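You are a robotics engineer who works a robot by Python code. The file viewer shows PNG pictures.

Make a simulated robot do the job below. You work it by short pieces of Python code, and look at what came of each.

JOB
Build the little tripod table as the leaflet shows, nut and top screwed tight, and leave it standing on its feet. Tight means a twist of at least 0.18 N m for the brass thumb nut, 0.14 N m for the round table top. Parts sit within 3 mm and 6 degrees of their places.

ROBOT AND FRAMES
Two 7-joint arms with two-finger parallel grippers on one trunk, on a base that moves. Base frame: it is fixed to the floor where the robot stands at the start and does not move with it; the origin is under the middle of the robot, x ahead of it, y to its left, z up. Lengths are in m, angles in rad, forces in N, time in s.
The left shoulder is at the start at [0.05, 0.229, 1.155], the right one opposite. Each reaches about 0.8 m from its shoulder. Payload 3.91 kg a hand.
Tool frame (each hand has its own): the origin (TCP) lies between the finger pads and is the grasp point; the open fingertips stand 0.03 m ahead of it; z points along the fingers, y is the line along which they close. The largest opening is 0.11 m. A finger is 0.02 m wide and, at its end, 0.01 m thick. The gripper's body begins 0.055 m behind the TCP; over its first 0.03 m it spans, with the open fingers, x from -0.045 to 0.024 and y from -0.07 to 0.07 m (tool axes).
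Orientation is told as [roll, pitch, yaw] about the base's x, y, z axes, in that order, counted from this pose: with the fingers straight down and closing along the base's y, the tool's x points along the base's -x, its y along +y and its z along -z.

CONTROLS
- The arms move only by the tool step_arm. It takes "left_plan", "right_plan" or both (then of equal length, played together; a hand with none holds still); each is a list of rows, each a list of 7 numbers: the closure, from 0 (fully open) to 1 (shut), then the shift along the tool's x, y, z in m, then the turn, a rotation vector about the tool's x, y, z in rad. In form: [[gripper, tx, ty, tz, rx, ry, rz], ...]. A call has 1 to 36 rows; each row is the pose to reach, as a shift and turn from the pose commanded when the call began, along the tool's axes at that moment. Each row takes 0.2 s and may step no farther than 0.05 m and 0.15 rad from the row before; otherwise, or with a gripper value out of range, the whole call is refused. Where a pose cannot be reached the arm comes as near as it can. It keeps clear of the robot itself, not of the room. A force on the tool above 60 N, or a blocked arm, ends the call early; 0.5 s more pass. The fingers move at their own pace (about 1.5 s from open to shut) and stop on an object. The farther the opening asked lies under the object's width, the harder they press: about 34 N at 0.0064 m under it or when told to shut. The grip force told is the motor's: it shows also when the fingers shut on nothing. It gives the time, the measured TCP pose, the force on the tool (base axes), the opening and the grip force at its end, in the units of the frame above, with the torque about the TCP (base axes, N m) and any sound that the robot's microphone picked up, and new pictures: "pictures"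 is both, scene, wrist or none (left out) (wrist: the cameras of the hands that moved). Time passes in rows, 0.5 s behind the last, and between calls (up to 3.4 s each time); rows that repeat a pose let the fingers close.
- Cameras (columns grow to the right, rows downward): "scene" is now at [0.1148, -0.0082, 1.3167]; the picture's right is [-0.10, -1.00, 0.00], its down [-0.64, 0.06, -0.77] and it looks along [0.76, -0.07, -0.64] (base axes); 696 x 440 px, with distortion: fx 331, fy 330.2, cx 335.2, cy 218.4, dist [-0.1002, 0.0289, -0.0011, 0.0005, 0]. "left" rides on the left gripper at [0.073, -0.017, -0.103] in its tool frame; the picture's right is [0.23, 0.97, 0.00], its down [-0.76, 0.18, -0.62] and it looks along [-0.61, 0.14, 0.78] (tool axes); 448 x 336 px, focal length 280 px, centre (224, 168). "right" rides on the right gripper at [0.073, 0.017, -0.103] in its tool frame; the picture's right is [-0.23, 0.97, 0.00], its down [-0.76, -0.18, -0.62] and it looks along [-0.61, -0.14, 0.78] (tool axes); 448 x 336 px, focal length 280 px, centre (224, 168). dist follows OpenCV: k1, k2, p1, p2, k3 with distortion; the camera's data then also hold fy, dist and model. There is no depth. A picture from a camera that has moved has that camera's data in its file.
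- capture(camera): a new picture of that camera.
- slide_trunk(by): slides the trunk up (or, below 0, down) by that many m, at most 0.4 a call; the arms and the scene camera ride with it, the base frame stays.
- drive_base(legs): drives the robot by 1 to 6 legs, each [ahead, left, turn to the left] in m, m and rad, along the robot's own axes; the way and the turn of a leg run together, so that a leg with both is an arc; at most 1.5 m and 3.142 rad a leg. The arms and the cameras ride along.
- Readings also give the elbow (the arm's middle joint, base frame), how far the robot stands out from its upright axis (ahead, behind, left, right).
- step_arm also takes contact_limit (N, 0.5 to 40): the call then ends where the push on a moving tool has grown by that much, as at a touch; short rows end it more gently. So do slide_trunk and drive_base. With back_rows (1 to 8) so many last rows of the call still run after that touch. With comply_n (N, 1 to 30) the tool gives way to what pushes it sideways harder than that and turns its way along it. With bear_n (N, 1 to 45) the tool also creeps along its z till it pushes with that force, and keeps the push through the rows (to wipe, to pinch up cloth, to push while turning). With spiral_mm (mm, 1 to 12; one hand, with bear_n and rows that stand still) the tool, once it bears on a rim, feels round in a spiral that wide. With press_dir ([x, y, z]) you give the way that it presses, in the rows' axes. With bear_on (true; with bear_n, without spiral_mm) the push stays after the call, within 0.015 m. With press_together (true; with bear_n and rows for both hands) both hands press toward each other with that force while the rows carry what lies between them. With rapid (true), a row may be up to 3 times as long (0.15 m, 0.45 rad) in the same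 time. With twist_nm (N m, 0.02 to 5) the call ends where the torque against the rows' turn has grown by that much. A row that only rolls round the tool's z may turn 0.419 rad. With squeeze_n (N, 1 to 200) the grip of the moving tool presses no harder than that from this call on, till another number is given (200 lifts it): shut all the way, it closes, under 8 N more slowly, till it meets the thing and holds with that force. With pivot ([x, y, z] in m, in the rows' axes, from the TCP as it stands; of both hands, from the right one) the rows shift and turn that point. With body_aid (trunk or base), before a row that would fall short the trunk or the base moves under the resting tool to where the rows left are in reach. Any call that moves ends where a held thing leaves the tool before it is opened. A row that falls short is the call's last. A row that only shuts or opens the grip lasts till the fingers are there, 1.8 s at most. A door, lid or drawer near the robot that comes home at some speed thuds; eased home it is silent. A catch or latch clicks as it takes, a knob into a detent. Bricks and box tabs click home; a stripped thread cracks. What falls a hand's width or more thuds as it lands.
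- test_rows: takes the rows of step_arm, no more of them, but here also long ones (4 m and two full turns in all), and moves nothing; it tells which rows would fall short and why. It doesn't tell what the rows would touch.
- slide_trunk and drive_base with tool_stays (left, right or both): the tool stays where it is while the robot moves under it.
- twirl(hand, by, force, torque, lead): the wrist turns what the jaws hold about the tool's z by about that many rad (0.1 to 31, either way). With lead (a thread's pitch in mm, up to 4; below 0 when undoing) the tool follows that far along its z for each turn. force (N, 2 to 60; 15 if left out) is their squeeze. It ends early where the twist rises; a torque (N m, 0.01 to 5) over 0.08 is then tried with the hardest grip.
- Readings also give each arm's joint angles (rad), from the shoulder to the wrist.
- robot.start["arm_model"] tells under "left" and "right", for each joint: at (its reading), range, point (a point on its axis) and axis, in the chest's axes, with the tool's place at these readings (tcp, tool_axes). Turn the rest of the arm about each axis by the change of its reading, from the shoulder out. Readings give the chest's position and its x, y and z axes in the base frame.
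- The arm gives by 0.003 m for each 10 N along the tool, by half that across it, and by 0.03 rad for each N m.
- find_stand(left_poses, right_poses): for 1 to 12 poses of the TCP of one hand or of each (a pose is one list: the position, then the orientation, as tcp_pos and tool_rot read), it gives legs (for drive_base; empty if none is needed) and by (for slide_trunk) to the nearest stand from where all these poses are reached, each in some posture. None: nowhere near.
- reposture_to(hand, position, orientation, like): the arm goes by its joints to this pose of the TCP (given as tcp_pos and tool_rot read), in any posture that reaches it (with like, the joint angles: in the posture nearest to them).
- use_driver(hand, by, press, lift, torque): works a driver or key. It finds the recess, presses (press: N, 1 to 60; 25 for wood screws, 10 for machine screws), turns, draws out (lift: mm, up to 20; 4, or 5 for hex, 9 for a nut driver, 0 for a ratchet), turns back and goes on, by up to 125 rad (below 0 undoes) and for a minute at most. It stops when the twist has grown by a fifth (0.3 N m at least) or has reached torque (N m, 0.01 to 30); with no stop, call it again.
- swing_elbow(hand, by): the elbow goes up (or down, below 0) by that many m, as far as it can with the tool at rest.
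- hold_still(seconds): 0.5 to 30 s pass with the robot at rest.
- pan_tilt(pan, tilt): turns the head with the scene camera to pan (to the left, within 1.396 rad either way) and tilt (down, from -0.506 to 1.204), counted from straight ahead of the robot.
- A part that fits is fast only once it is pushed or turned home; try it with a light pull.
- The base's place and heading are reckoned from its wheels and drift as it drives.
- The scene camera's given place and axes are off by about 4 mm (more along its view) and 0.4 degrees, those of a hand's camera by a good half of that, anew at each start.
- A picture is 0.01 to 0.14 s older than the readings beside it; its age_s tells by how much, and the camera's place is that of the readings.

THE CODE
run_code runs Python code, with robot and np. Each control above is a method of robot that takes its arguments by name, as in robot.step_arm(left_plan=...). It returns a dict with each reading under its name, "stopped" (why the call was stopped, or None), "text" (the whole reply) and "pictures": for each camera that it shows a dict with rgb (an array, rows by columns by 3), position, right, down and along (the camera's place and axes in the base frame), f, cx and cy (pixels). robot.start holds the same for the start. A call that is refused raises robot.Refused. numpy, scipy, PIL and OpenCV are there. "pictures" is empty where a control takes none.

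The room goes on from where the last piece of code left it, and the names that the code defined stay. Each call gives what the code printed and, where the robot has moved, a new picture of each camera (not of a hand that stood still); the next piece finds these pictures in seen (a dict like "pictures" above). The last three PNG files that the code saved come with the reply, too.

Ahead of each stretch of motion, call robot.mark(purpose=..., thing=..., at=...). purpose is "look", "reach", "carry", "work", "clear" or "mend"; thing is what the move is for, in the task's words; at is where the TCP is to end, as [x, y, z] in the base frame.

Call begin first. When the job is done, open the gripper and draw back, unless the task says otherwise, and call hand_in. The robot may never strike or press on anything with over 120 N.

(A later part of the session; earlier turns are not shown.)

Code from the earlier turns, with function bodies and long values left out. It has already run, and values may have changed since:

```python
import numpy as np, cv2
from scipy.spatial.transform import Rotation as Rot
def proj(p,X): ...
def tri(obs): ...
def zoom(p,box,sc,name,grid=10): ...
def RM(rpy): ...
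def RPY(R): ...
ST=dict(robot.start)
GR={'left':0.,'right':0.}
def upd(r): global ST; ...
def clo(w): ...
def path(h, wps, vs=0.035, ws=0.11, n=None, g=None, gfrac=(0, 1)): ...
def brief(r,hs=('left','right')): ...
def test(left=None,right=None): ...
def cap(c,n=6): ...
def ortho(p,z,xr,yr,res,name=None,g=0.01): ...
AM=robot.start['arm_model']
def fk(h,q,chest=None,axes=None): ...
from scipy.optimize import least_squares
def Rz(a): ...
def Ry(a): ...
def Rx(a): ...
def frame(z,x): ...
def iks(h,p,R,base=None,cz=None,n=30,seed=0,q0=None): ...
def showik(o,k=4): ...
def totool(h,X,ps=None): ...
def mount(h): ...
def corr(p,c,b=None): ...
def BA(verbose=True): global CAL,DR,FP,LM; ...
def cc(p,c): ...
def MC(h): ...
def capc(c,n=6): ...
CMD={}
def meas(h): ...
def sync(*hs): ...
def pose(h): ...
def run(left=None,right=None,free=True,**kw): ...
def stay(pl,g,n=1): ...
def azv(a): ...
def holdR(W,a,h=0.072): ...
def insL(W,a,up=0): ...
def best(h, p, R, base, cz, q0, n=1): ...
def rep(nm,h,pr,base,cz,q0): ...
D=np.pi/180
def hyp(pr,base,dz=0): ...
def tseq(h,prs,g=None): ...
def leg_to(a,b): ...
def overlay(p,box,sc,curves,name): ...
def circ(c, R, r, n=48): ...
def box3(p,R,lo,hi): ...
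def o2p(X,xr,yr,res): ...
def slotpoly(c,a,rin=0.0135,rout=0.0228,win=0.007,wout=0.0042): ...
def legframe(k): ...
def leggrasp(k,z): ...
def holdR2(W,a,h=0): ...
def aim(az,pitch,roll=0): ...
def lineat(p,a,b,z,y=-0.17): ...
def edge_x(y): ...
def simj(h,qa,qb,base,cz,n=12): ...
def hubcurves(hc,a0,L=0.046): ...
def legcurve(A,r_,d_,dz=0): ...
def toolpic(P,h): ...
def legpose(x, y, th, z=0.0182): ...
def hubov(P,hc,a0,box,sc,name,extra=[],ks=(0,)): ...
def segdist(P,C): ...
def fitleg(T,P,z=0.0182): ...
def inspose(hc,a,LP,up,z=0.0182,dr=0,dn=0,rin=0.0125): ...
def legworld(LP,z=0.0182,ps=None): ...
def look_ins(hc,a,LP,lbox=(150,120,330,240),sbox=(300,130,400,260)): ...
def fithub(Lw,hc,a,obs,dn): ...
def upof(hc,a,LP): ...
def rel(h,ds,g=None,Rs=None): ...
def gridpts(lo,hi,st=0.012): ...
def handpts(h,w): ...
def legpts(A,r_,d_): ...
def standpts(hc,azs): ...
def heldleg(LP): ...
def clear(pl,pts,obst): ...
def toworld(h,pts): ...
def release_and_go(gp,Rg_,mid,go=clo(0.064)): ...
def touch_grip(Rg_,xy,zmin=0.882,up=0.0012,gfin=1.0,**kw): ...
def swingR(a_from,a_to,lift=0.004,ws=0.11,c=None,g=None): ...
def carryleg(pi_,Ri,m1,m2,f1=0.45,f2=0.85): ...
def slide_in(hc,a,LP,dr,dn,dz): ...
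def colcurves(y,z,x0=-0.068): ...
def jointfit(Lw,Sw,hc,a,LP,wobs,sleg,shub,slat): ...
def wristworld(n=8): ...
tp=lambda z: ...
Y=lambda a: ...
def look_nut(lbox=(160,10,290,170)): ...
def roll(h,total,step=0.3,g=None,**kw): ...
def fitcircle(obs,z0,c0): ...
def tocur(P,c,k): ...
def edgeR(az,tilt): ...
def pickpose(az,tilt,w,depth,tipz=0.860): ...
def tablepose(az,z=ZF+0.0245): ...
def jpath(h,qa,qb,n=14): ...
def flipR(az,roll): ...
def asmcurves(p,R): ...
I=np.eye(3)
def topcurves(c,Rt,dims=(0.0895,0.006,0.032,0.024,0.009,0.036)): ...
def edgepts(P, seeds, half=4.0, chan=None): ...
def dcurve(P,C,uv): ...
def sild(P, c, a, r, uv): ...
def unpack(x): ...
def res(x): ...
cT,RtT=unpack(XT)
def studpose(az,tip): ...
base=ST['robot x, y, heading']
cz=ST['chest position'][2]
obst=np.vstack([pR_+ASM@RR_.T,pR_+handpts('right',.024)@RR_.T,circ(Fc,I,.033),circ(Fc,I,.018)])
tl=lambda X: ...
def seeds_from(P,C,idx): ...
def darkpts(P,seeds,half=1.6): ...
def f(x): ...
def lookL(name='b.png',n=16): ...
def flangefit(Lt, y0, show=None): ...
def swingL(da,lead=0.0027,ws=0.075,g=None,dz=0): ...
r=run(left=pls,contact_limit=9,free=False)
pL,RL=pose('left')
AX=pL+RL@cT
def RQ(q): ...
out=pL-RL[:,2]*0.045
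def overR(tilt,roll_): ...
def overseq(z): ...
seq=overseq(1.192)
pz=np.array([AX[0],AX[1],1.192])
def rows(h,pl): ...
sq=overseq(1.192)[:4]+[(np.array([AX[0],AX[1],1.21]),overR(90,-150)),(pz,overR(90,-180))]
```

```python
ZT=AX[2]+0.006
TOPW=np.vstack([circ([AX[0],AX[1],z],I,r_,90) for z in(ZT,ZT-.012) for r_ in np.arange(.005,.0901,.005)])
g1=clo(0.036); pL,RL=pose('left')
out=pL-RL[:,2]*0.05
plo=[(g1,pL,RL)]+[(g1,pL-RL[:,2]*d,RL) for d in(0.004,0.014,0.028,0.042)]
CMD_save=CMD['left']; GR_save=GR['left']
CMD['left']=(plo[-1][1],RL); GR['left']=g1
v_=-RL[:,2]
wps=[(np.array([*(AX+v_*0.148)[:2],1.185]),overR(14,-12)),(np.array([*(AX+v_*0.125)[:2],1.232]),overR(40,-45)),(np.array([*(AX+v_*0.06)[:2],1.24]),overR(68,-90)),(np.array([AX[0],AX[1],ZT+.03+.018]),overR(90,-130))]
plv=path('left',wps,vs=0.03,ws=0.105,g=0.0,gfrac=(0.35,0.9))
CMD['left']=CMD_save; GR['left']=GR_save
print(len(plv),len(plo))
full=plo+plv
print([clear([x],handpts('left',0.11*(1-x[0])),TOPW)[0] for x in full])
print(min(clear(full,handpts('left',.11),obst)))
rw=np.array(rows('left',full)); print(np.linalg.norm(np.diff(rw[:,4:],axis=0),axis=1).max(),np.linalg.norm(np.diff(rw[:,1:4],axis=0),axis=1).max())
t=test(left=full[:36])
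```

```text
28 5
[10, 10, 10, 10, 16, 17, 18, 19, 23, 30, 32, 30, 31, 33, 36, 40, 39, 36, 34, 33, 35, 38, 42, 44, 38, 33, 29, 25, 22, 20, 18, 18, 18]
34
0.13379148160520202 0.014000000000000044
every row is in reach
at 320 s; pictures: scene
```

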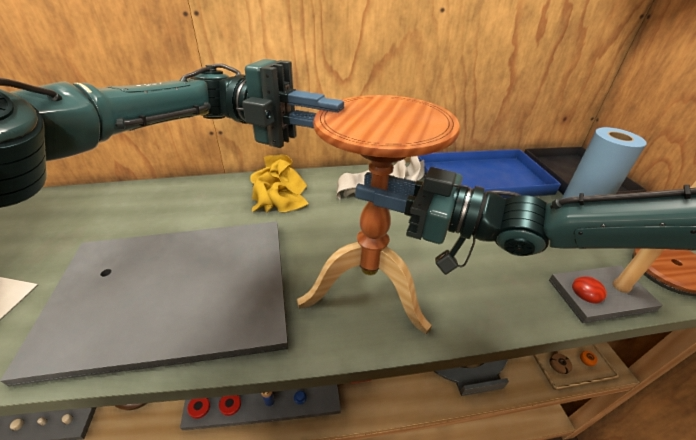

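```python
robot.mark(purpose='clear',thing='round table top',at=[float(v) for v in plo[-1][1]])
r=run(left=plo[:1],free=False); brief(r,['right'])
Lt=lookL(); print(flangefit(Lt,-0.0305))
```

```text
err left [0.  0.8 1.5] [ 0.003  0.    -0.002]
t 320.7 stopped: None
  left [0.7144, -0.2845, 1.1573] [1.578, -0.002, 2.441] F [0.1, 0.5, -0.2] T [0.01, 0.04, 0.0] w 0.0359 gf 0.0 q [1.761, 0.333, -2.093, 0.813, 0.457, 1.581, -0.192]
  > left joints allow a turn about the tool's z of: [3.142, -3.316]
t 320.7 stopped: None
  right [0.6553, -0.3542, 1.0595] [0.106, -1.568, 0.772] F [-0.9, 0.4, -4.2] T [-0.09, -0.03, -0.01] w 0.0243 gf 34.1 q [1.796, 0.752, -2.192, 1.813, 1.243, 0.518, 0.34]
  > left joints allow a turn about the tool's z of: [3.142, -3.316]
(np.float64(-0.03092318757828657), array([ 6.18846855e-05, -1.37062892e-02]), np.float64(0.21484039910456038))
at 321 s; pictures: scene, right, left, b.png
```

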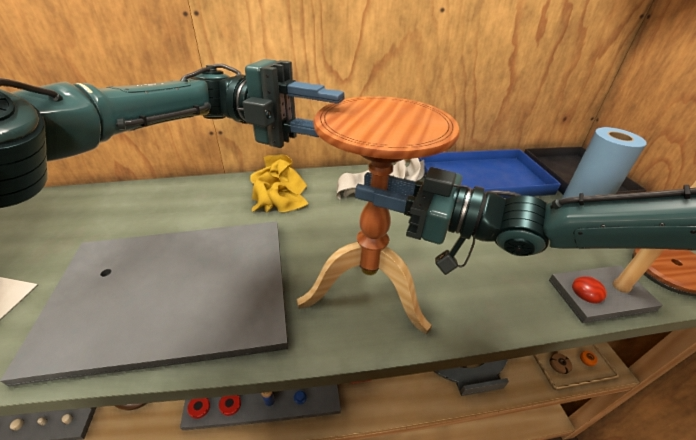

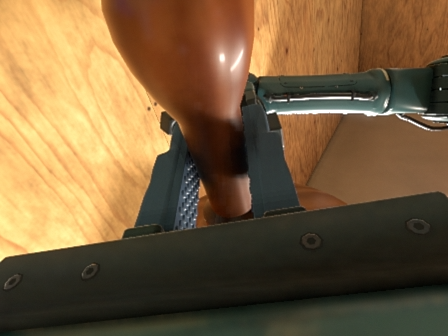

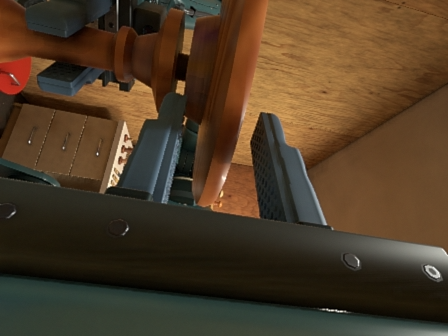

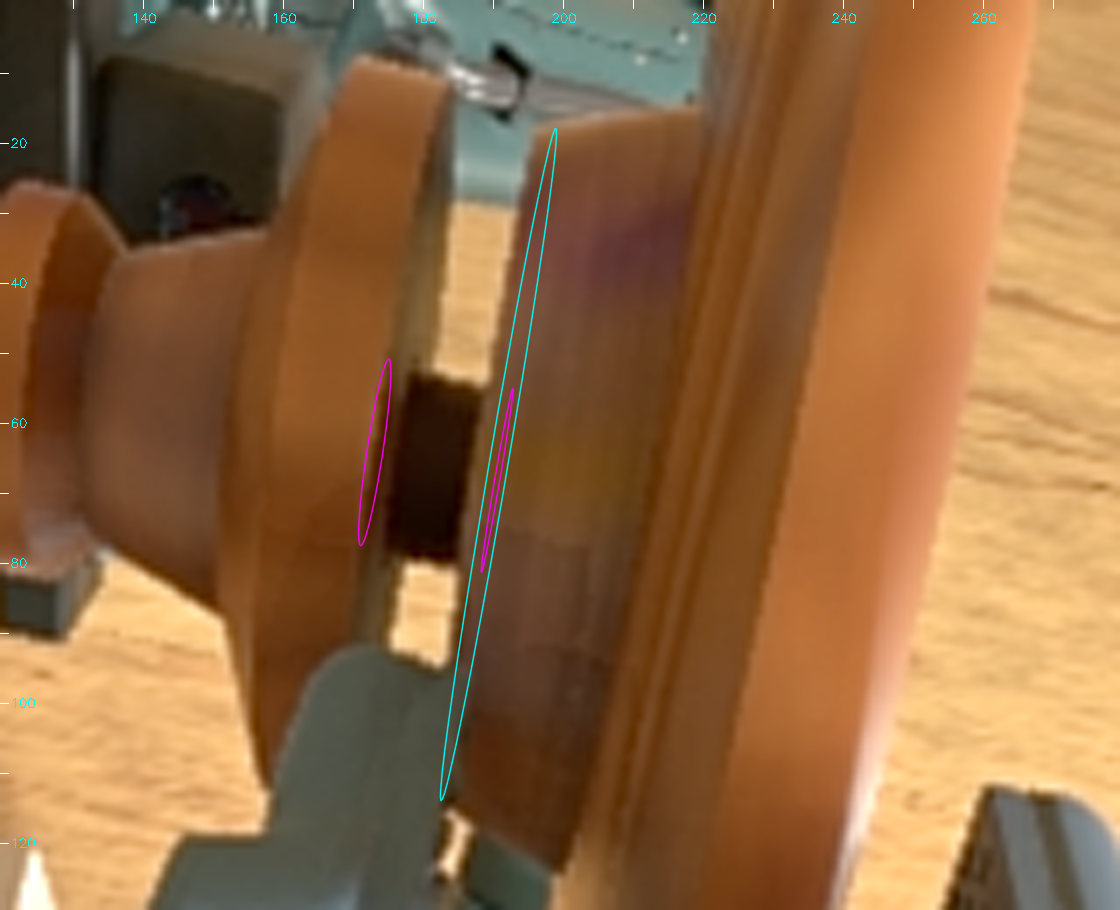

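```python
robot.mark(purpose='reach',thing='round table top',at=[float(AX[0]),float(AX[1]),float(ZT+.03)])
r=run(left=full[1:]); print(ST['chest position'],ST['left_elbow']); brief(r,['right'])
S=capc('scene',12); Lw=wristworld(12)
cs=[circ([AX[0],AX[1],ZT-.002],I,r_,100) for r_ in(.0755,.0807,.0885)]
overlay(S,np.array([280,0,500,200]),5,cs,'a.png'); overlay(Lw,np.array([0,0,448,240]),3,cs,'b.png')
```

```text
err left [ 0.3 -0.5  0.4] [0.004 0.001 0.002]
t 327.3 stopped: None
  left [0.657, -0.3556, 1.2116] [-0.001, 0.004, -1.569] F [0.7, 0.1, -0.1] T [0.0, 0.0, -0.01] w 0.1087 gf 0.0 q [2.238, -0.237, -2.182, 0.595, -0.609, 1.754, 2.587]
  > left joints allow a turn about the tool's z of: [5.585, -0.524]
[0.1739, -0.1607, 1.1568] [0.4932, -0.1116, 1.3305]
t 327.3 stopped: None
  right [0.6554, -0.3542, 1.0596] [0.157, -1.57, 0.72] F [-0.3, -0.6, -4.7] T [-0.03, -0.06, 0.02] w 0.0243 gf 34.5 q [1.798, 0.752, -2.192, 1.815, 1.243, 0.517, 0.34]
  > left joints allow a turn about the tool's z of: [5.585, -0.524]
at 327 s; pictures: scene, right, left, a.png, b.png
```

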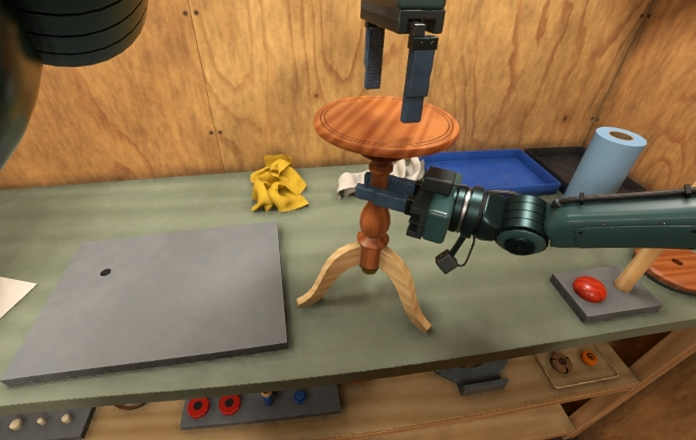

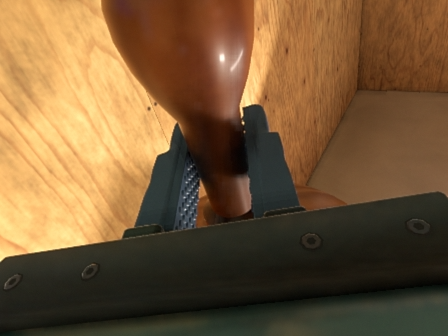

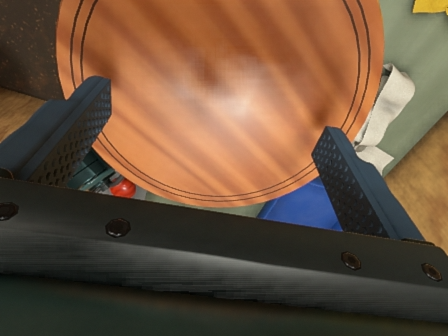

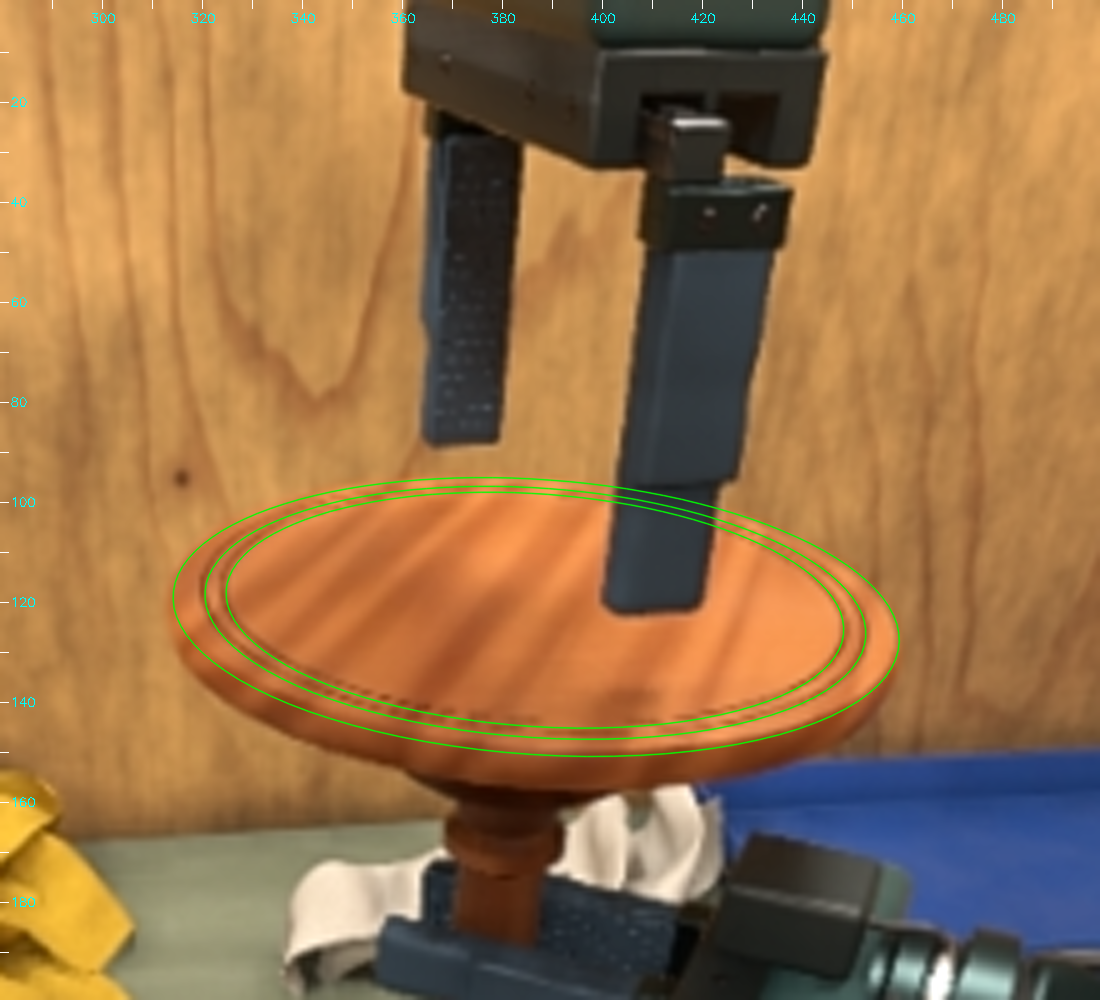

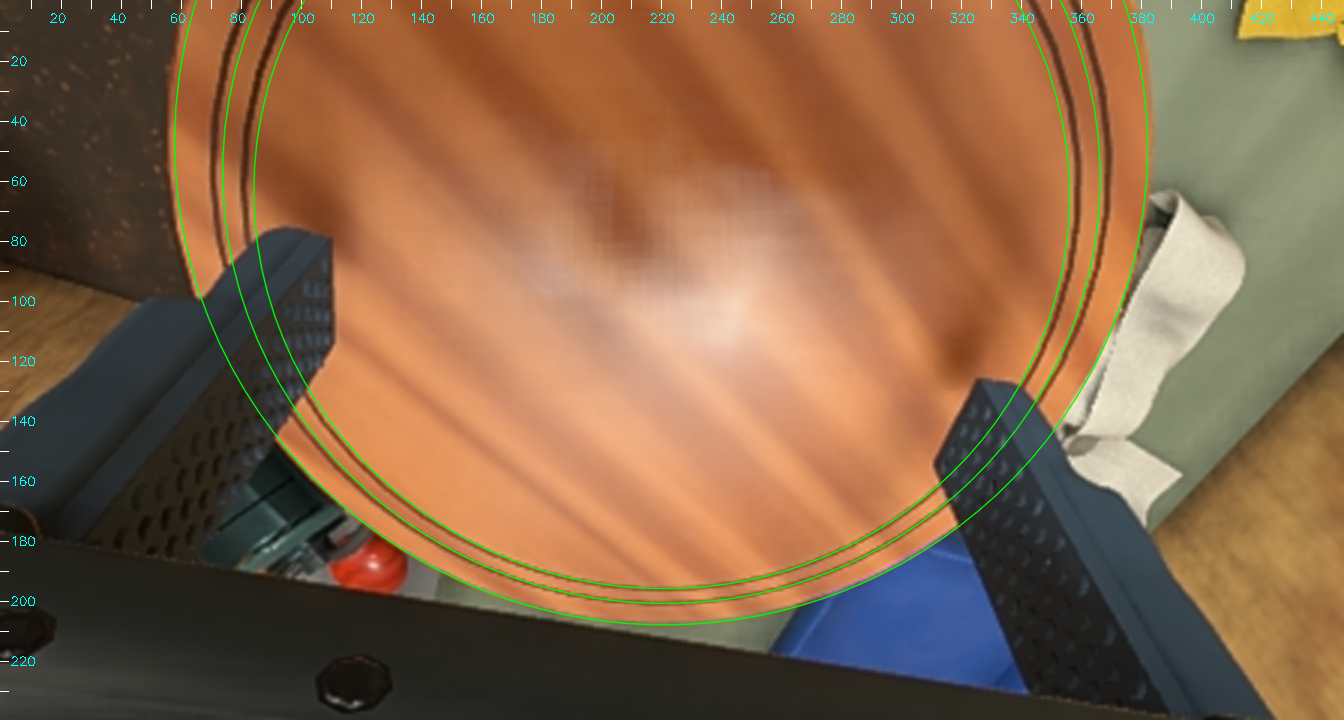

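```python
def ridge(P,C,half,ok=None,minc=12):
    im=P['rgb'].astype(np.float32).sum(2); q=proj(P,C); out=[]; H,W=im.shape
    for i in range(len(q)-1):
        u,v=q[i]
        if not(4<u<W-5 and 4<v<H-5) or (ok and not ok(u,v)): continue
        d=q[i+1]-q[i-1 if i else -2]; n=np.array([-d[1],d[0]]); n/=np.linalg.norm(n); s=np.arange(-half,half+.01,.1); pr=0
        for k in(-1,0,1): pr=pr+cv2.remap(im,(u+s*n[0]-k*n[1]).astype(np.float32)[None],(v+s*n[1]+k*n[0]).astype(np.float32)[None],cv2.INTER_CUBIC)[0]/3
        j=np.argmin(pr)
        if 5<j<len(s)-6 and min(pr[:j].max(),pr[j:].max())-pr[j]>minc: out.append([u+s[j]*n[0],v+s[j]*n[1]])
    return np.array(out)
def groovefit(Lt,c0,radii=(0.0769,0.0823),free=False):
    x=np.array([*c0,0,0,*radii]); okf=lambda u,v: not((u<114 and v>72) or (u>306 and v>122) or v>178+u*0.125)
    for half in(3.0,2.2,1.8):
        B=Rot.from_rotvec([x[3],x[4],0]).as_matrix()
        e=[ridge(Lt,circ(x[:3],B,r_,120),half,okf) for r_ in x[5:7]]
        def f(x):
            B=Rot.from_rotvec([x[3],x[4],0]).as_matrix()
            return np.r_[dcurve(Lt,circ(x[:3],B,x[5],240),e[0]),dcurve(Lt,circ(x[:3],B,x[6],240),e[1]),(x[6]-radii[1])/1e-5]
        so=least_squares(f,x,x_scale=.001,loss='soft_l1',f_scale=.3); x=so.x
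    return x,np.abs(so.fun).mean(),len(so.fun)
Lt=toolpic(cap('left',12),'left'); pL,RL=meas('left')
for ro in(0.0807,0.082,0.083):
    x,e_,n_=groovefit(Lt,[0,0,(0.0505+.1)*ro/.0823-.1],(ro*.9345,ro)); print(ro,x.round(4),round(e_,2),n_,'world',(pL+RL@x[:3]).round(4),(RL@Rot.from_rotvec([x[3],x[4],0]).as_matrix())[:,2].round(4))
```

```text
0.0807 [ 0.0015 -0.0001  0.0479  0.009   0.0054  0.0757  0.0807] 0.08 125 world [ 0.6568 -0.3539  1.1637] [-0.01    0.0094 -0.9999]
0.082 [0.0004 0.0001 0.0503 0.0092 0.0057 0.0769 0.082 ] 0.08 125 world [ 0.6571 -0.355   1.1613] [-0.0102  0.0096 -0.9999]
0.083 [-0.0004  0.0003  0.0521  0.009   0.0052  0.0779  0.083 ] 0.09 125 world [ 0.6572 -0.3558  1.1595] [-0.0101  0.0092 -0.9999]
at 327 s; pictures: none, as the robot has not moved
```

```python
p,R=pose('left')
nz=-np.array([0.007,-0.009,1.0]); nz/=np.linalg.norm(nz)
ax_=np.cross(R[:,2],nz); Rs=Rot.from_rotvec(ax_).as_matrix()@R
face=p+R@np.array([0.0005,0.0001,0.0503])
p_touch=face-nz*0.030
pl=[(0.0,p+(p_touch-nz*0.006-p)*u,Rot.from_rotvec(ax_*u).as_matrix()@R) for u in(.2,.5,.8,1.)]+[(0.0,p_touch+nz*d,Rs) for d in np.arange(-0.0045,0.0051,0.0008)]
r=run(left=pl,contact_limit=3,free=False); brief(r,['right']); print(p_touch.round(4))
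```

```text
err left [0.6 0.  6.8] [0.005 0.    0.001]
t 330.1 stopped: stopped in row 12 (left hand): the force on the tool changed by as much as was asked; the commanded pose now lies on the row's line, as far along as the tool got
  left [0.6577, -0.3549, 1.1935] [-0.007, 0.014, -1.569] F [0.6, -1.2, 1.1] T [-0.03, 0.03, 0.03] w 0.1087 gf 0.2 q [2.227, -0.216, -2.185, 0.665, -0.616, 1.707, 2.604]
  > left joints allow a turn about the tool's z of: [5.76, -0.524]
  > stopped in row 12 (left hand): the force on the tool changed by as much as was asked; the commanded pose now lies on the row's line, as far along as the tool got
t 330.1 stopped: stopped in row 12 (left hand): the force on the tool changed by as much as was asked; the commanded pose now lies on the row's line, as far along as the tool got
  right [0.6553, -0.3541, 1.0594] [0.014, -1.569, 0.863] F [-0.7, 0.5, -5.0] T [-0.02, -0.07, -0.01] w 0.0243 gf 34.4 q [1.798, 0.752, -2.192, 1.815, 1.243, 0.517, 0.34]
  > left joints allow a turn about the tool's z of: [5.76, -0.524]
  > stopped in row 12 (left hand): the force on the tool changed by as much as was asked; the commanded pose now lies on the row's line, as far along as the tool got
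[ 0.6571 -0.355   1.191 ]
at 330 s; pictures: scene, right, left
```

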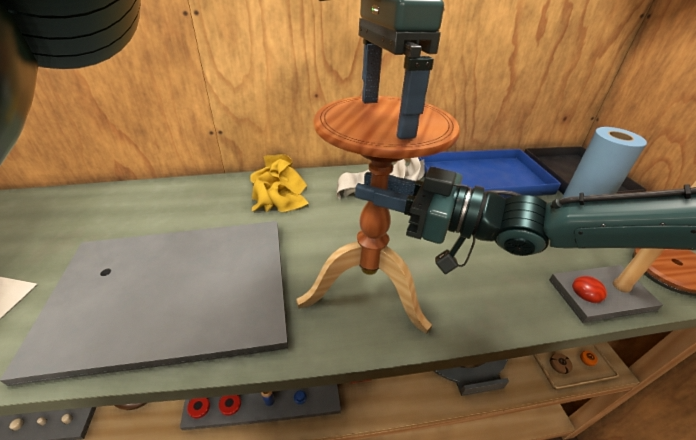

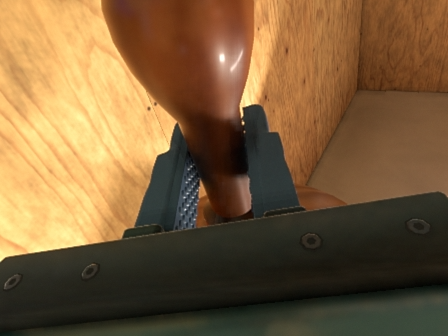

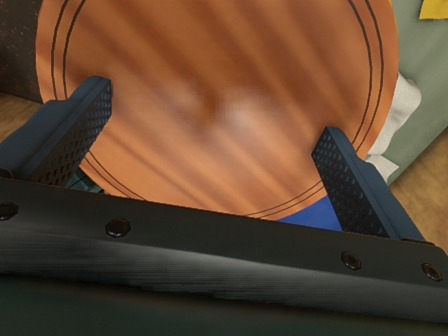

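```python
def grain(Lt,zf=0.0305):
    # direction of the wood grain in the tool frame (deg)
    xs=np.arange(-.02,.045,.0005); ys=np.arange(-.04,.04,.0005); X_,Y_=np.meshgrid(xs,ys,indexing='ij')
    uv=proj(Lt,np.c_[X_.ravel(),Y_.ravel(),np.full(X_.size,zf)]).reshape(X_.shape+(2,)).astype(np.float32)
    im=Lt['rgb'].astype(np.float32); a=cv2.remap(np.log(im[...,0]+5),uv[...,0],uv[...,1],cv2.INTER_CUBIC); a=cv2.GaussianBlur(a,(0,0),2)-cv2.GaussianBlur(a,(0,0),12)
    gx,gy=np.gradient(a); m=np.hypot(gx,gy); w=1/(m+np.median(m))
    return float(np.degrees(.5*np.arctan2((2*gx*gy*w).sum(),((gx*gx-gy*gy)*w).sum()))%180)
def sceneH(S,z0):
    # height of the top's face from its near groove and rim in the head picture
    E_=edgepts(S,seeds_from(S,circ([.6565,-.3545,z0-.0085],I,.0885,72),range(22,38,2)),3.0)
    so=least_squares(lambda x:dcurve(S,circ([.6565,-.3545,x[0]-.0085],I,.0885,200),E_),[z0],x_scale=.001,loss='soft_l1',f_scale=.3); return round(so.x[0],4),round(np.abs(so.fun).mean(),2)
def spin(total,step,bear,twist,pre=2,lead=0.003):
    th=[]; a=0; k=0
    while a<total-1e-9:
        k+=1; s_=min(step,0.08*k,max(0.08,(total-a)*0.5)); a=min(total,a+s_); th.append(a)
    rws=[[0.,0,0,0,0,0,0]]*pre+[[0.,0,0,lead*a/(2*np.pi),0,0,float(a)] for a in th]
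    q0=ST['left_joint angles'][6]; z0=ST['left_tcp_pos'][2]
    r=upd(robot.step_arm(left_plan=rws[:36],bear_n=bear,twist_nm=twist)); sync('left'); brief(r,['left','right'])
    print('rolled %.2f, sank %.1f mm'%(q0-ST['left_joint angles'][6],1000*(z0-ST['left_tcp_pos'][2]))); return r
Lt=toolpic(cap('left',8),'left'); S=capc('scene',8); print('before: grain',round(grain(Lt),1),'H',sceneH(S,1.161))
robot.mark(purpose='work',thing='round table top',at=[0.657,-0.355,1.19])
r=spin(5.05,0.28,6,0.2)
Lt=toolpic(cap('left',8),'left'); S=capc('scene',8); print('after: grain',round(grain(Lt),1),'H',sceneH(S,1.159))
x,e_,n_=groovefit(Lt,[0,0,.0305],(0.0769,0.082)); print(x.round(4),round(e_,2),n_)
zoom(S,np.array([300,60,480,200]),6,'a.png')
```

```text
before: grain 38.1 H (np.float64(1.1617), np.float64(0.28))
t 335.4 stopped: None
  left [0.6564, -0.3549, 1.191] [0.011, 0.007, -0.337] F [0.1, 0.8, 6.1] T [-0.02, 0.04, -0.01] w 0.1086 gf 0.0 q [2.021, -0.138, -1.593, 0.696, -1.213, 1.866, -2.292]
  right [0.6541, -0.356, 1.0591] [-0.613, -1.57, 1.491] F [-1.4, -0.1, -7.2] T [-0.05, -0.12, -0.02] w 0.0243 gf 34.4 q [1.794, 0.754, -2.19, 1.813, 1.243, 0.518, 0.335]
  > left joints allow a turn about the tool's z of: [0.698, -5.411]
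rolled 4.90, sank 2.5 mm
after: grain 27.9 H (np.float64(1.1582), np.float64(0.39))
[-0.0009  0.0002  0.0312 -0.0005  0.0032  0.0769  0.082 ] 0.13 67
at 335 s; pictures: scene, right, left, a.png
```

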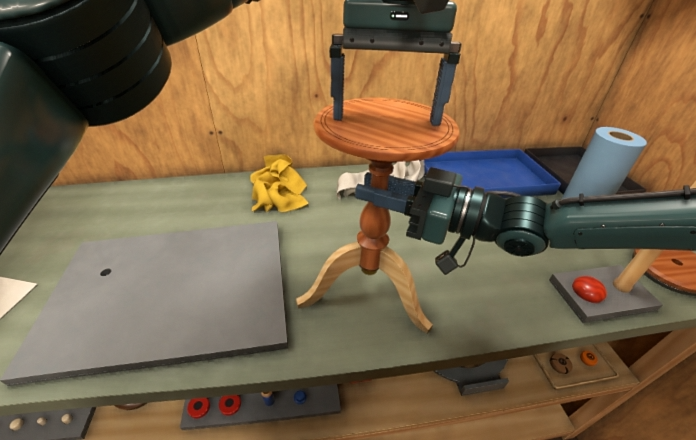

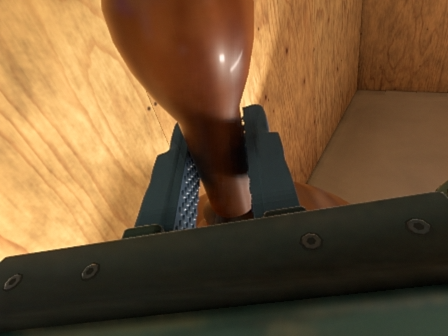

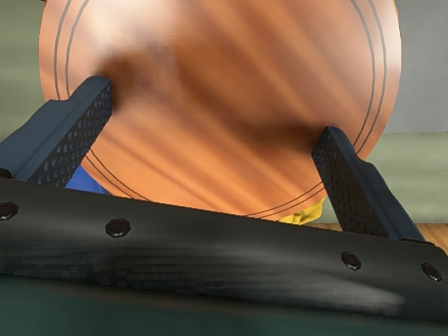

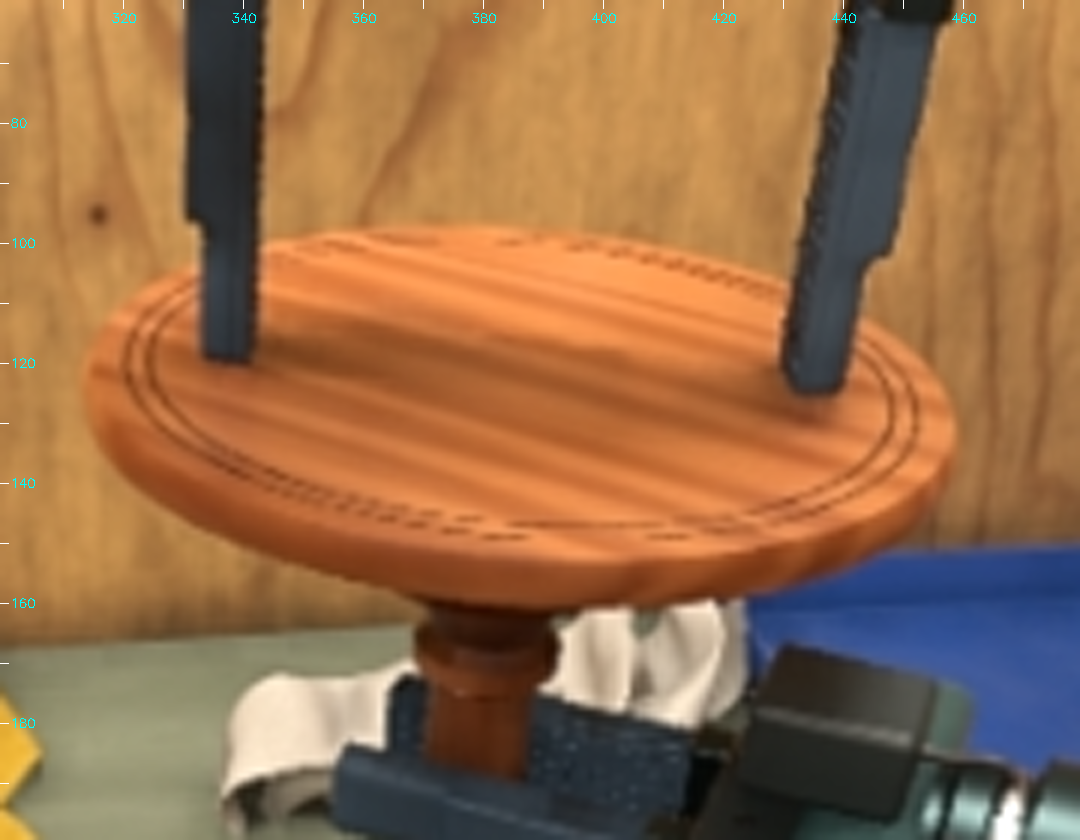

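```python
def windback(total,lift=0.009,end=0.0035):
    rws=[[0.,0,0,-lift*.5,0,0,0],[0.,0,0,-lift,0,0,0]]; a=0; k=0
    while a<total-0.12-1e-9:
        k+=1; a=min(total-0.12,a+min(0.4,0.15*k,max(.15,(total-a)*.5))); rws.append([0.,0,0,-lift,0,0,-float(a)])
    rws+=[[0.,0,0,-(lift+end)/2,0,0,-float(total)],[0.,0,0,-end,0,0,-float(total)]]
    r=upd(robot.step_arm(left_plan=rws)); sync('left'); brief(r,['left']); return r
r=windback(5.05)
if not r['stopped']:
    S=capc('scene',8); print('unloaded H',sceneH(S,1.159))
    r=spin(5.05,0.28,6,0.2,pre=3)
    Lt=toolpic(cap('left',8),'left'); S=capc('scene',8); print('after: H',sceneH(S,1.156))
    x,e_,n_=groovefit(Lt,[0,0,.0305],(0.0769,0.082)); print(x.round(4),round(e_,2),n_)
```

```text
t 339.4 stopped: None
  left [0.6583, -0.3553, 1.1911] [-0.014, 0.007, -1.57] F [-0.8, 0.0, 2.3] T [0.04, -0.14, 0.04] w 0.1087 gf 0.1 q [2.168, -0.178, -2.007, 0.679, -0.792, 1.738, 2.663]
  > left joints allow a turn about the tool's z of: [5.76, -0.349]
unloaded H (np.float64(1.1593), np.float64(0.33))
t 344.9 stopped: None
  left [0.657, -0.3561, 1.1889] [0.007, 0.006, -0.333] F [-1.1, 1.5, 5.4] T [0.01, 0.04, 0.04] w 0.1087 gf 0.1 q [1.988, -0.133, -1.524, 0.707, -1.285, 1.885, -2.278]
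  right [0.6543, -0.3558, 1.0591] [-0.07, -1.568, 0.947] F [-0.2, -0.5, -6.9] T [-0.07, -0.01, -0.03] w 0.0243 gf 33.7 q [1.792, 0.752, -2.192, 1.812, 1.243, 0.518, 0.335]
  > left joints allow a turn about the tool's z of: [0.698, -5.411]
rolled 4.94, sank 2.2 mm
after: H (np.float64(1.1564), np.float64(0.42))
[-0.0006  0.0005  0.0312 -0.001   0.0042  0.0769  0.082 ] 0.14 69
at 345 s; pictures: scene, right
```

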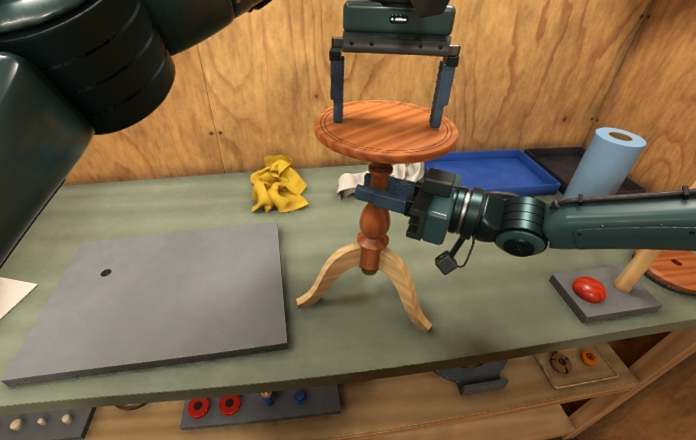

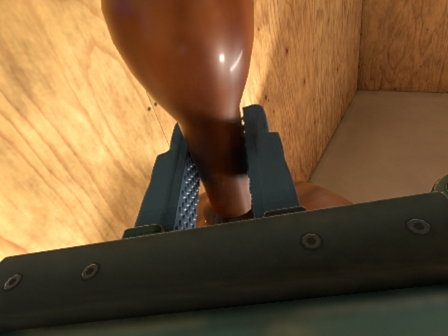

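```python
r=windback(5.05,0.011,0.0052)
if not r['stopped']:
    S=capc('scene',8); print('unloaded H',sceneH(S,1.157))
    r=spin(5.05,0.22,6,0.18,pre=3)
    Lt=toolpic(cap('left',8),'left'); S=capc('scene',8); print('after: H',sceneH(S,1.154))
    x,e_,n_=groovefit(Lt,[0,0,.0305],(0.0769,0.082)); print(x.round(4),round(e_,2),n_)
    zoom(Lt,np.array([0,0,448,240]),2,'a.png')
```

```text
t 348.9 stopped: None
  left [0.6572, -0.3554, 1.1907] [-0.009, 0.011, -1.568] F [-0.3, -0.2, 0.2] T [0.02, -0.02, -0.02] w 0.1087 gf 0.0 q [2.119, -0.159, -1.864, 0.684, -0.939, 1.778, 2.702]
  > left joints allow a turn about the tool's z of: [5.76, -0.349]
unloaded H (np.float64(1.1573), np.float64(0.4))
t 355.1 stopped: None
  left [0.657, -0.3544, 1.1855] [0.009, 0.004, -0.336] F [-1.1, -0.1, 4.2] T [0.01, 0.06, 0.0] w 0.1087 gf 0.1 q [1.965, -0.129, -1.471, 0.719, -1.337, 1.901, -2.267]
  right [0.6542, -0.3562, 1.059] [-0.257, -1.566, 1.135] F [1.1, -1.0, -7.2] T [-0.07, -0.09, -0.02] w 0.0243 gf 33.3 q [1.792, 0.752, -2.192, 1.813, 1.243, 0.518, 0.335]
  > left joints allow a turn about the tool's z of: [0.698, -5.411]
rolled 4.97, sank 5.2 mm
after: H (np.float64(1.1543), np.float64(0.15))
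[-0.0006  0.0004  0.0312 -0.0013  0.0033  0.077   0.082 ] 0.13 69
at 355 s; pictures: scene, right, a.png
```

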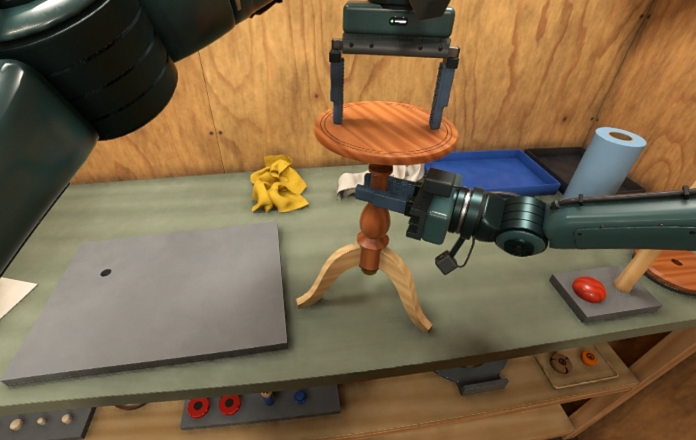

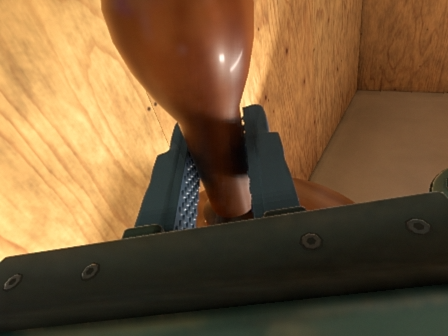

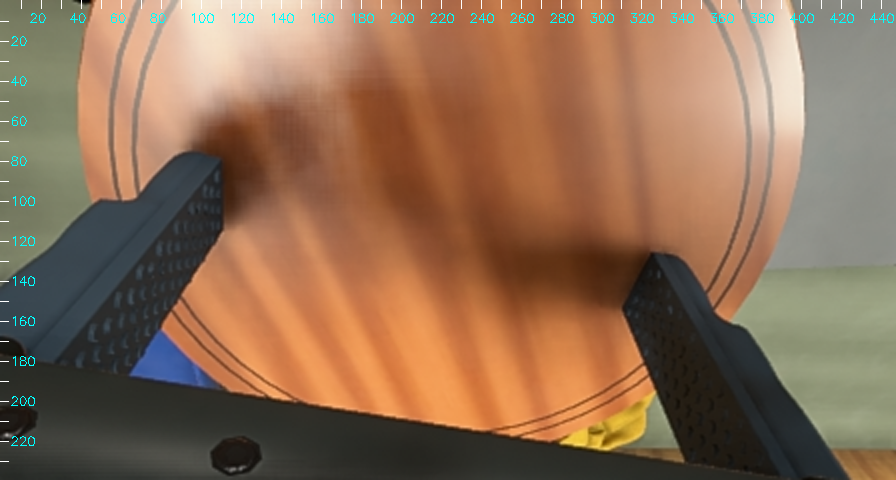

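```python
r=windback(5.05,0.011,0.0052)
if not r['stopped']:
    S=capc('scene',8); print('unloaded H',sceneH(S,1.155))
    th=np.cumsum([.08,.16]+[.24]*10+[.2,.16,.13]+[.11]*17+[.06]); print(len(th),th[-1])
    rws=[[0.,0,0,0,0,0,0]]*3+[[0.,0,0,0.0025*a/(2*np.pi),0,0,float(a)] for a in th]
    r=upd(robot.step_arm(left_plan=rws,bear_n=4.5,twist_nm=0.12)); sync('left'); brief(r,['left','right'])
    Lt=toolpic(cap('left',8),'left'); S=capc('scene',8); print('after: H',sceneH(S,1.152))
    x,e_,n_=groovefit(Lt,[0,0,.0305],(0.0769,0.082)); print(x.round(4),round(e_,2),n_)
    zoom(Lt,np.array([0,0,448,240]),2,'a.png')
```

```text
t 359.3 stopped: None
  left [0.6564, -0.3551, 1.1887] [-0.007, 0.01, -1.572] F [0.0, 0.5, 0.7] T [0.0, 0.0, 0.02] w 0.1087 gf 0.1 q [2.086, -0.141, -1.772, 0.702, -1.031, 1.801, 2.726]
  > left joints allow a turn about the tool's z of: [5.76, -0.349]
unloaded H (np.float64(1.155), np.float64(0.21))
33 5.060000000000002
t 365.0 stopped: stopped in row 26 (left hand): the torque grew by the amount asked; the commanded pose is now the measured one
  left [0.6578, -0.3545, 1.1844] [0.01, -0.006, 0.867] F [0.4, -0.2, 1.7] T [-0.06, -0.02, -0.02] w 0.1087 gf 0.1 q [1.974, -0.127, -1.494, 0.719, -1.318, 1.894, -1.07]
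  right [0.6558, -0.355, 1.0583] [0.204, -1.568, 0.674] F [-0.2, -1.0, -4.8] T [-0.07, -0.05, -0.01] w 0.0243 gf 33.8 q [1.798, 0.752, -2.194, 1.812, 1.239, 0.52, 0.344]
  > left joints allow a turn about the tool's z of: [1.92, -4.189]
  > stopped in row 26 (left hand): the torque grew by the amount asked; the commanded pose is now the measured one
after: H (np.float64(1.153), np.float64(0.71))
[-0.0001  0.0005  0.0312  0.0014  0.0015  0.0769  0.082 ] 0.09 68
at 365 s; pictures: scene, right, left, a.png
```

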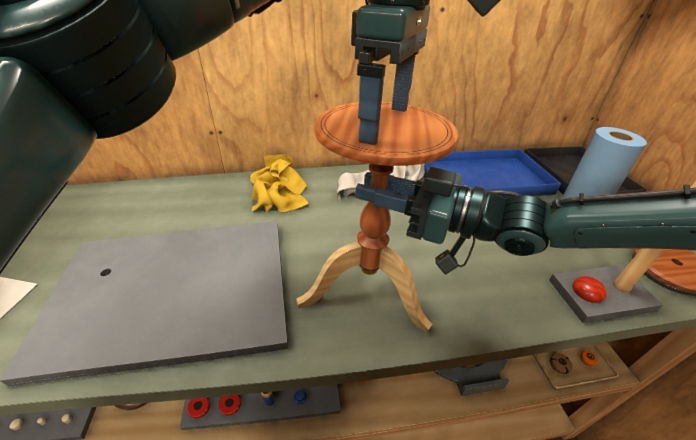

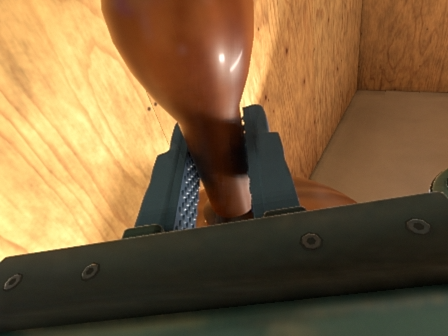

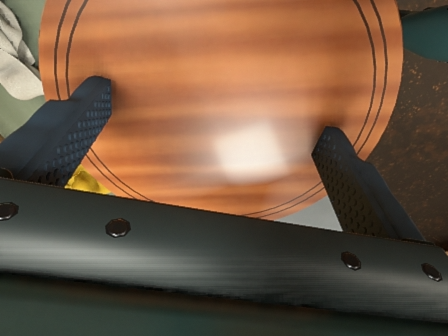

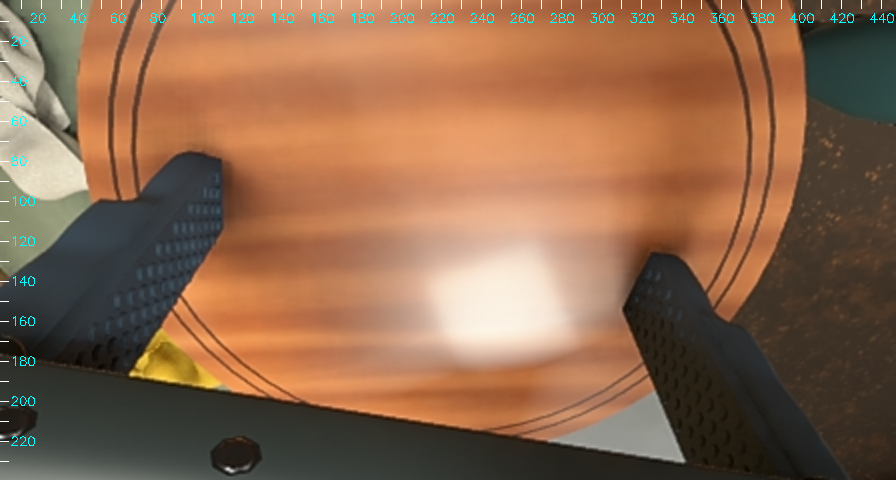

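```python
Lt_a=Lt; S_a=S; R_a=meas('left')[1]
rws=[[0.,0,0,0,0,0,0]]*4+[[0.,0,0,0,0,0,0.016*(i+1)] for i in range(32)]
r=upd(robot.step_arm(left_plan=rws,bear_n=11,twist_nm=0.23)); sync('left'); brief(r,['left','right'])
print('turned',Rot.from_matrix(R_a.T@meas('left')[1]).as_rotvec().round(3))
Lt=toolpic(cap('left',8),'left'); S=capc('scene',8); print('H',sceneH(S,1.152),'grain',round(grain(Lt_a),1),round(grain(Lt),1))
zoom(Lt,np.array([0,0,448,240]),2,'a.png')
```

```text
t 368.8 stopped: stopped in row 13 (left hand): the torque grew by the amount asked; the commanded pose is now the measured one
  left [0.6575, -0.3532, 1.1842] [0.004, -0.001, 0.768] F [-0.1, -0.2, 0.7] T [0.01, -0.03, 0.03] w 0.1087 gf 0.1 q [1.969, -0.119, -1.485, 0.733, -1.321, 1.888, -1.161]
  right [0.6539, -0.3553, 1.0585] [-0.743, -1.568, 1.618] F [0.5, -0.5, -4.4] T [0.04, -0.04, 0.04] w 0.0243 gf 33.8 q [1.791, 0.756, -2.187, 1.815, 1.248, 0.513, 0.328]
  > left joints allow a turn about the tool's z of: [1.745, -4.189]
  > stopped in row 13 (left hand): the torque grew by the amount asked; the commanded pose is now the measured one
turned [0.006 0.004 0.099]
H (np.float64(1.1523), np.float64(0.46)) grain 165.8 166.1
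at 369 s; pictures: scene, right, left, a.png
```

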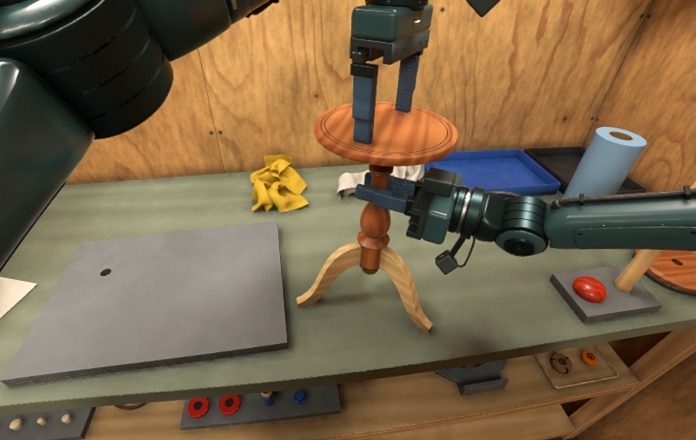

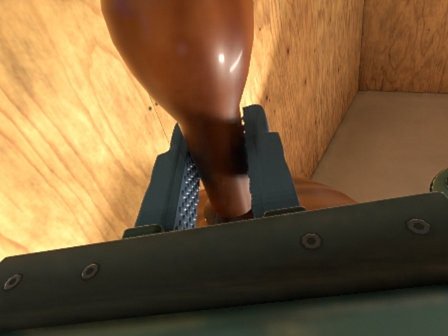

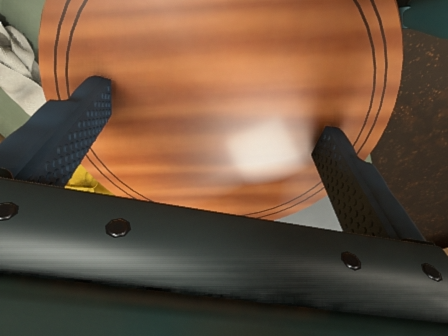

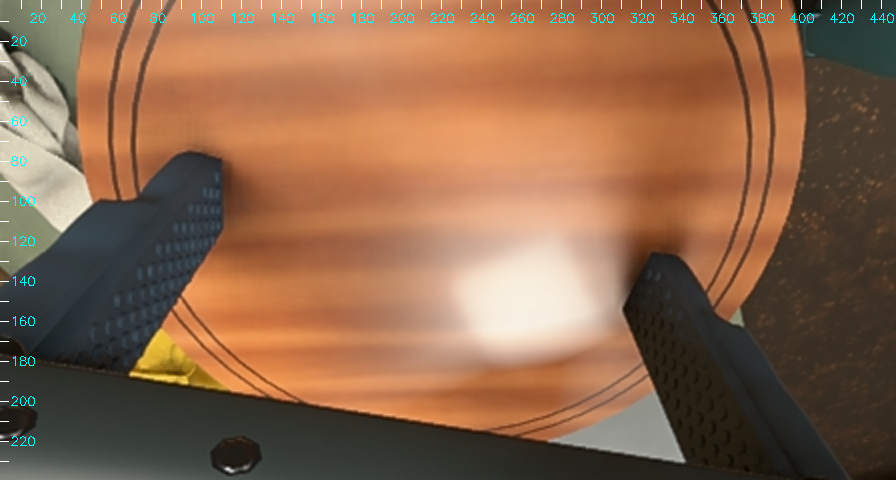

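```python
Lt_a=Lt; R_a=meas('left')[1]
rws=[[0.,0,0,0,0,0,0]]*5+[[0.,0,0,0,0,0,0.012*(i+1)] for i in range(6)]+[[0.,0,0,0,0,0,0.072]]*4
r=upd(robot.step_arm(left_plan=rws,bear_n=11,twist_nm=0.34)); sync('left'); brief(r,['left','right'])
print([l for l in r['text'].split('\n') if 'mean' in l or 'sound' in l])
print('turned',Rot.from_matrix(R_a.T@meas('left')[1]).as_rotvec().round(3))
Lt=toolpic(cap('left',8),'left'); S=capc('scene',8); print('H',sceneH(S,1.152),'grain',round(grain(Lt_a),1),round(grain(Lt),1))
```

```text
t 372.7 stopped: None
  left [0.6576, -0.352, 1.1836] [0.001, -0.002, 0.702] F [1.4, -0.2, 9.8] T [0.05, -0.02, 0.28] w 0.1087 gf 0.0 q [1.965, -0.112, -1.482, 0.749, -1.326, 1.885, -1.216]
  right [0.6555, -0.3559, 1.0584] [-0.882, -1.563, 1.751] F [-1.3, 1.8, -7.1] T [-0.09, -0.07, -0.13] w 0.0243 gf 33.7 q [1.785, 0.757, -2.182, 1.819, 1.257, 0.506, 0.312]
  > left joints allow a turn about the tool's z of: [1.745, -4.363]
['left_mean force: [0.65, -0.19, 10.48]', 'right_mean force: [-0.39, 1.66, -5.97]']
turned [ 0.003 -0.001  0.066]
H (np.float64(1.1505), np.float64(0.39)) grain 166.1 166.2
at 373 s; pictures: scene, right, left
```

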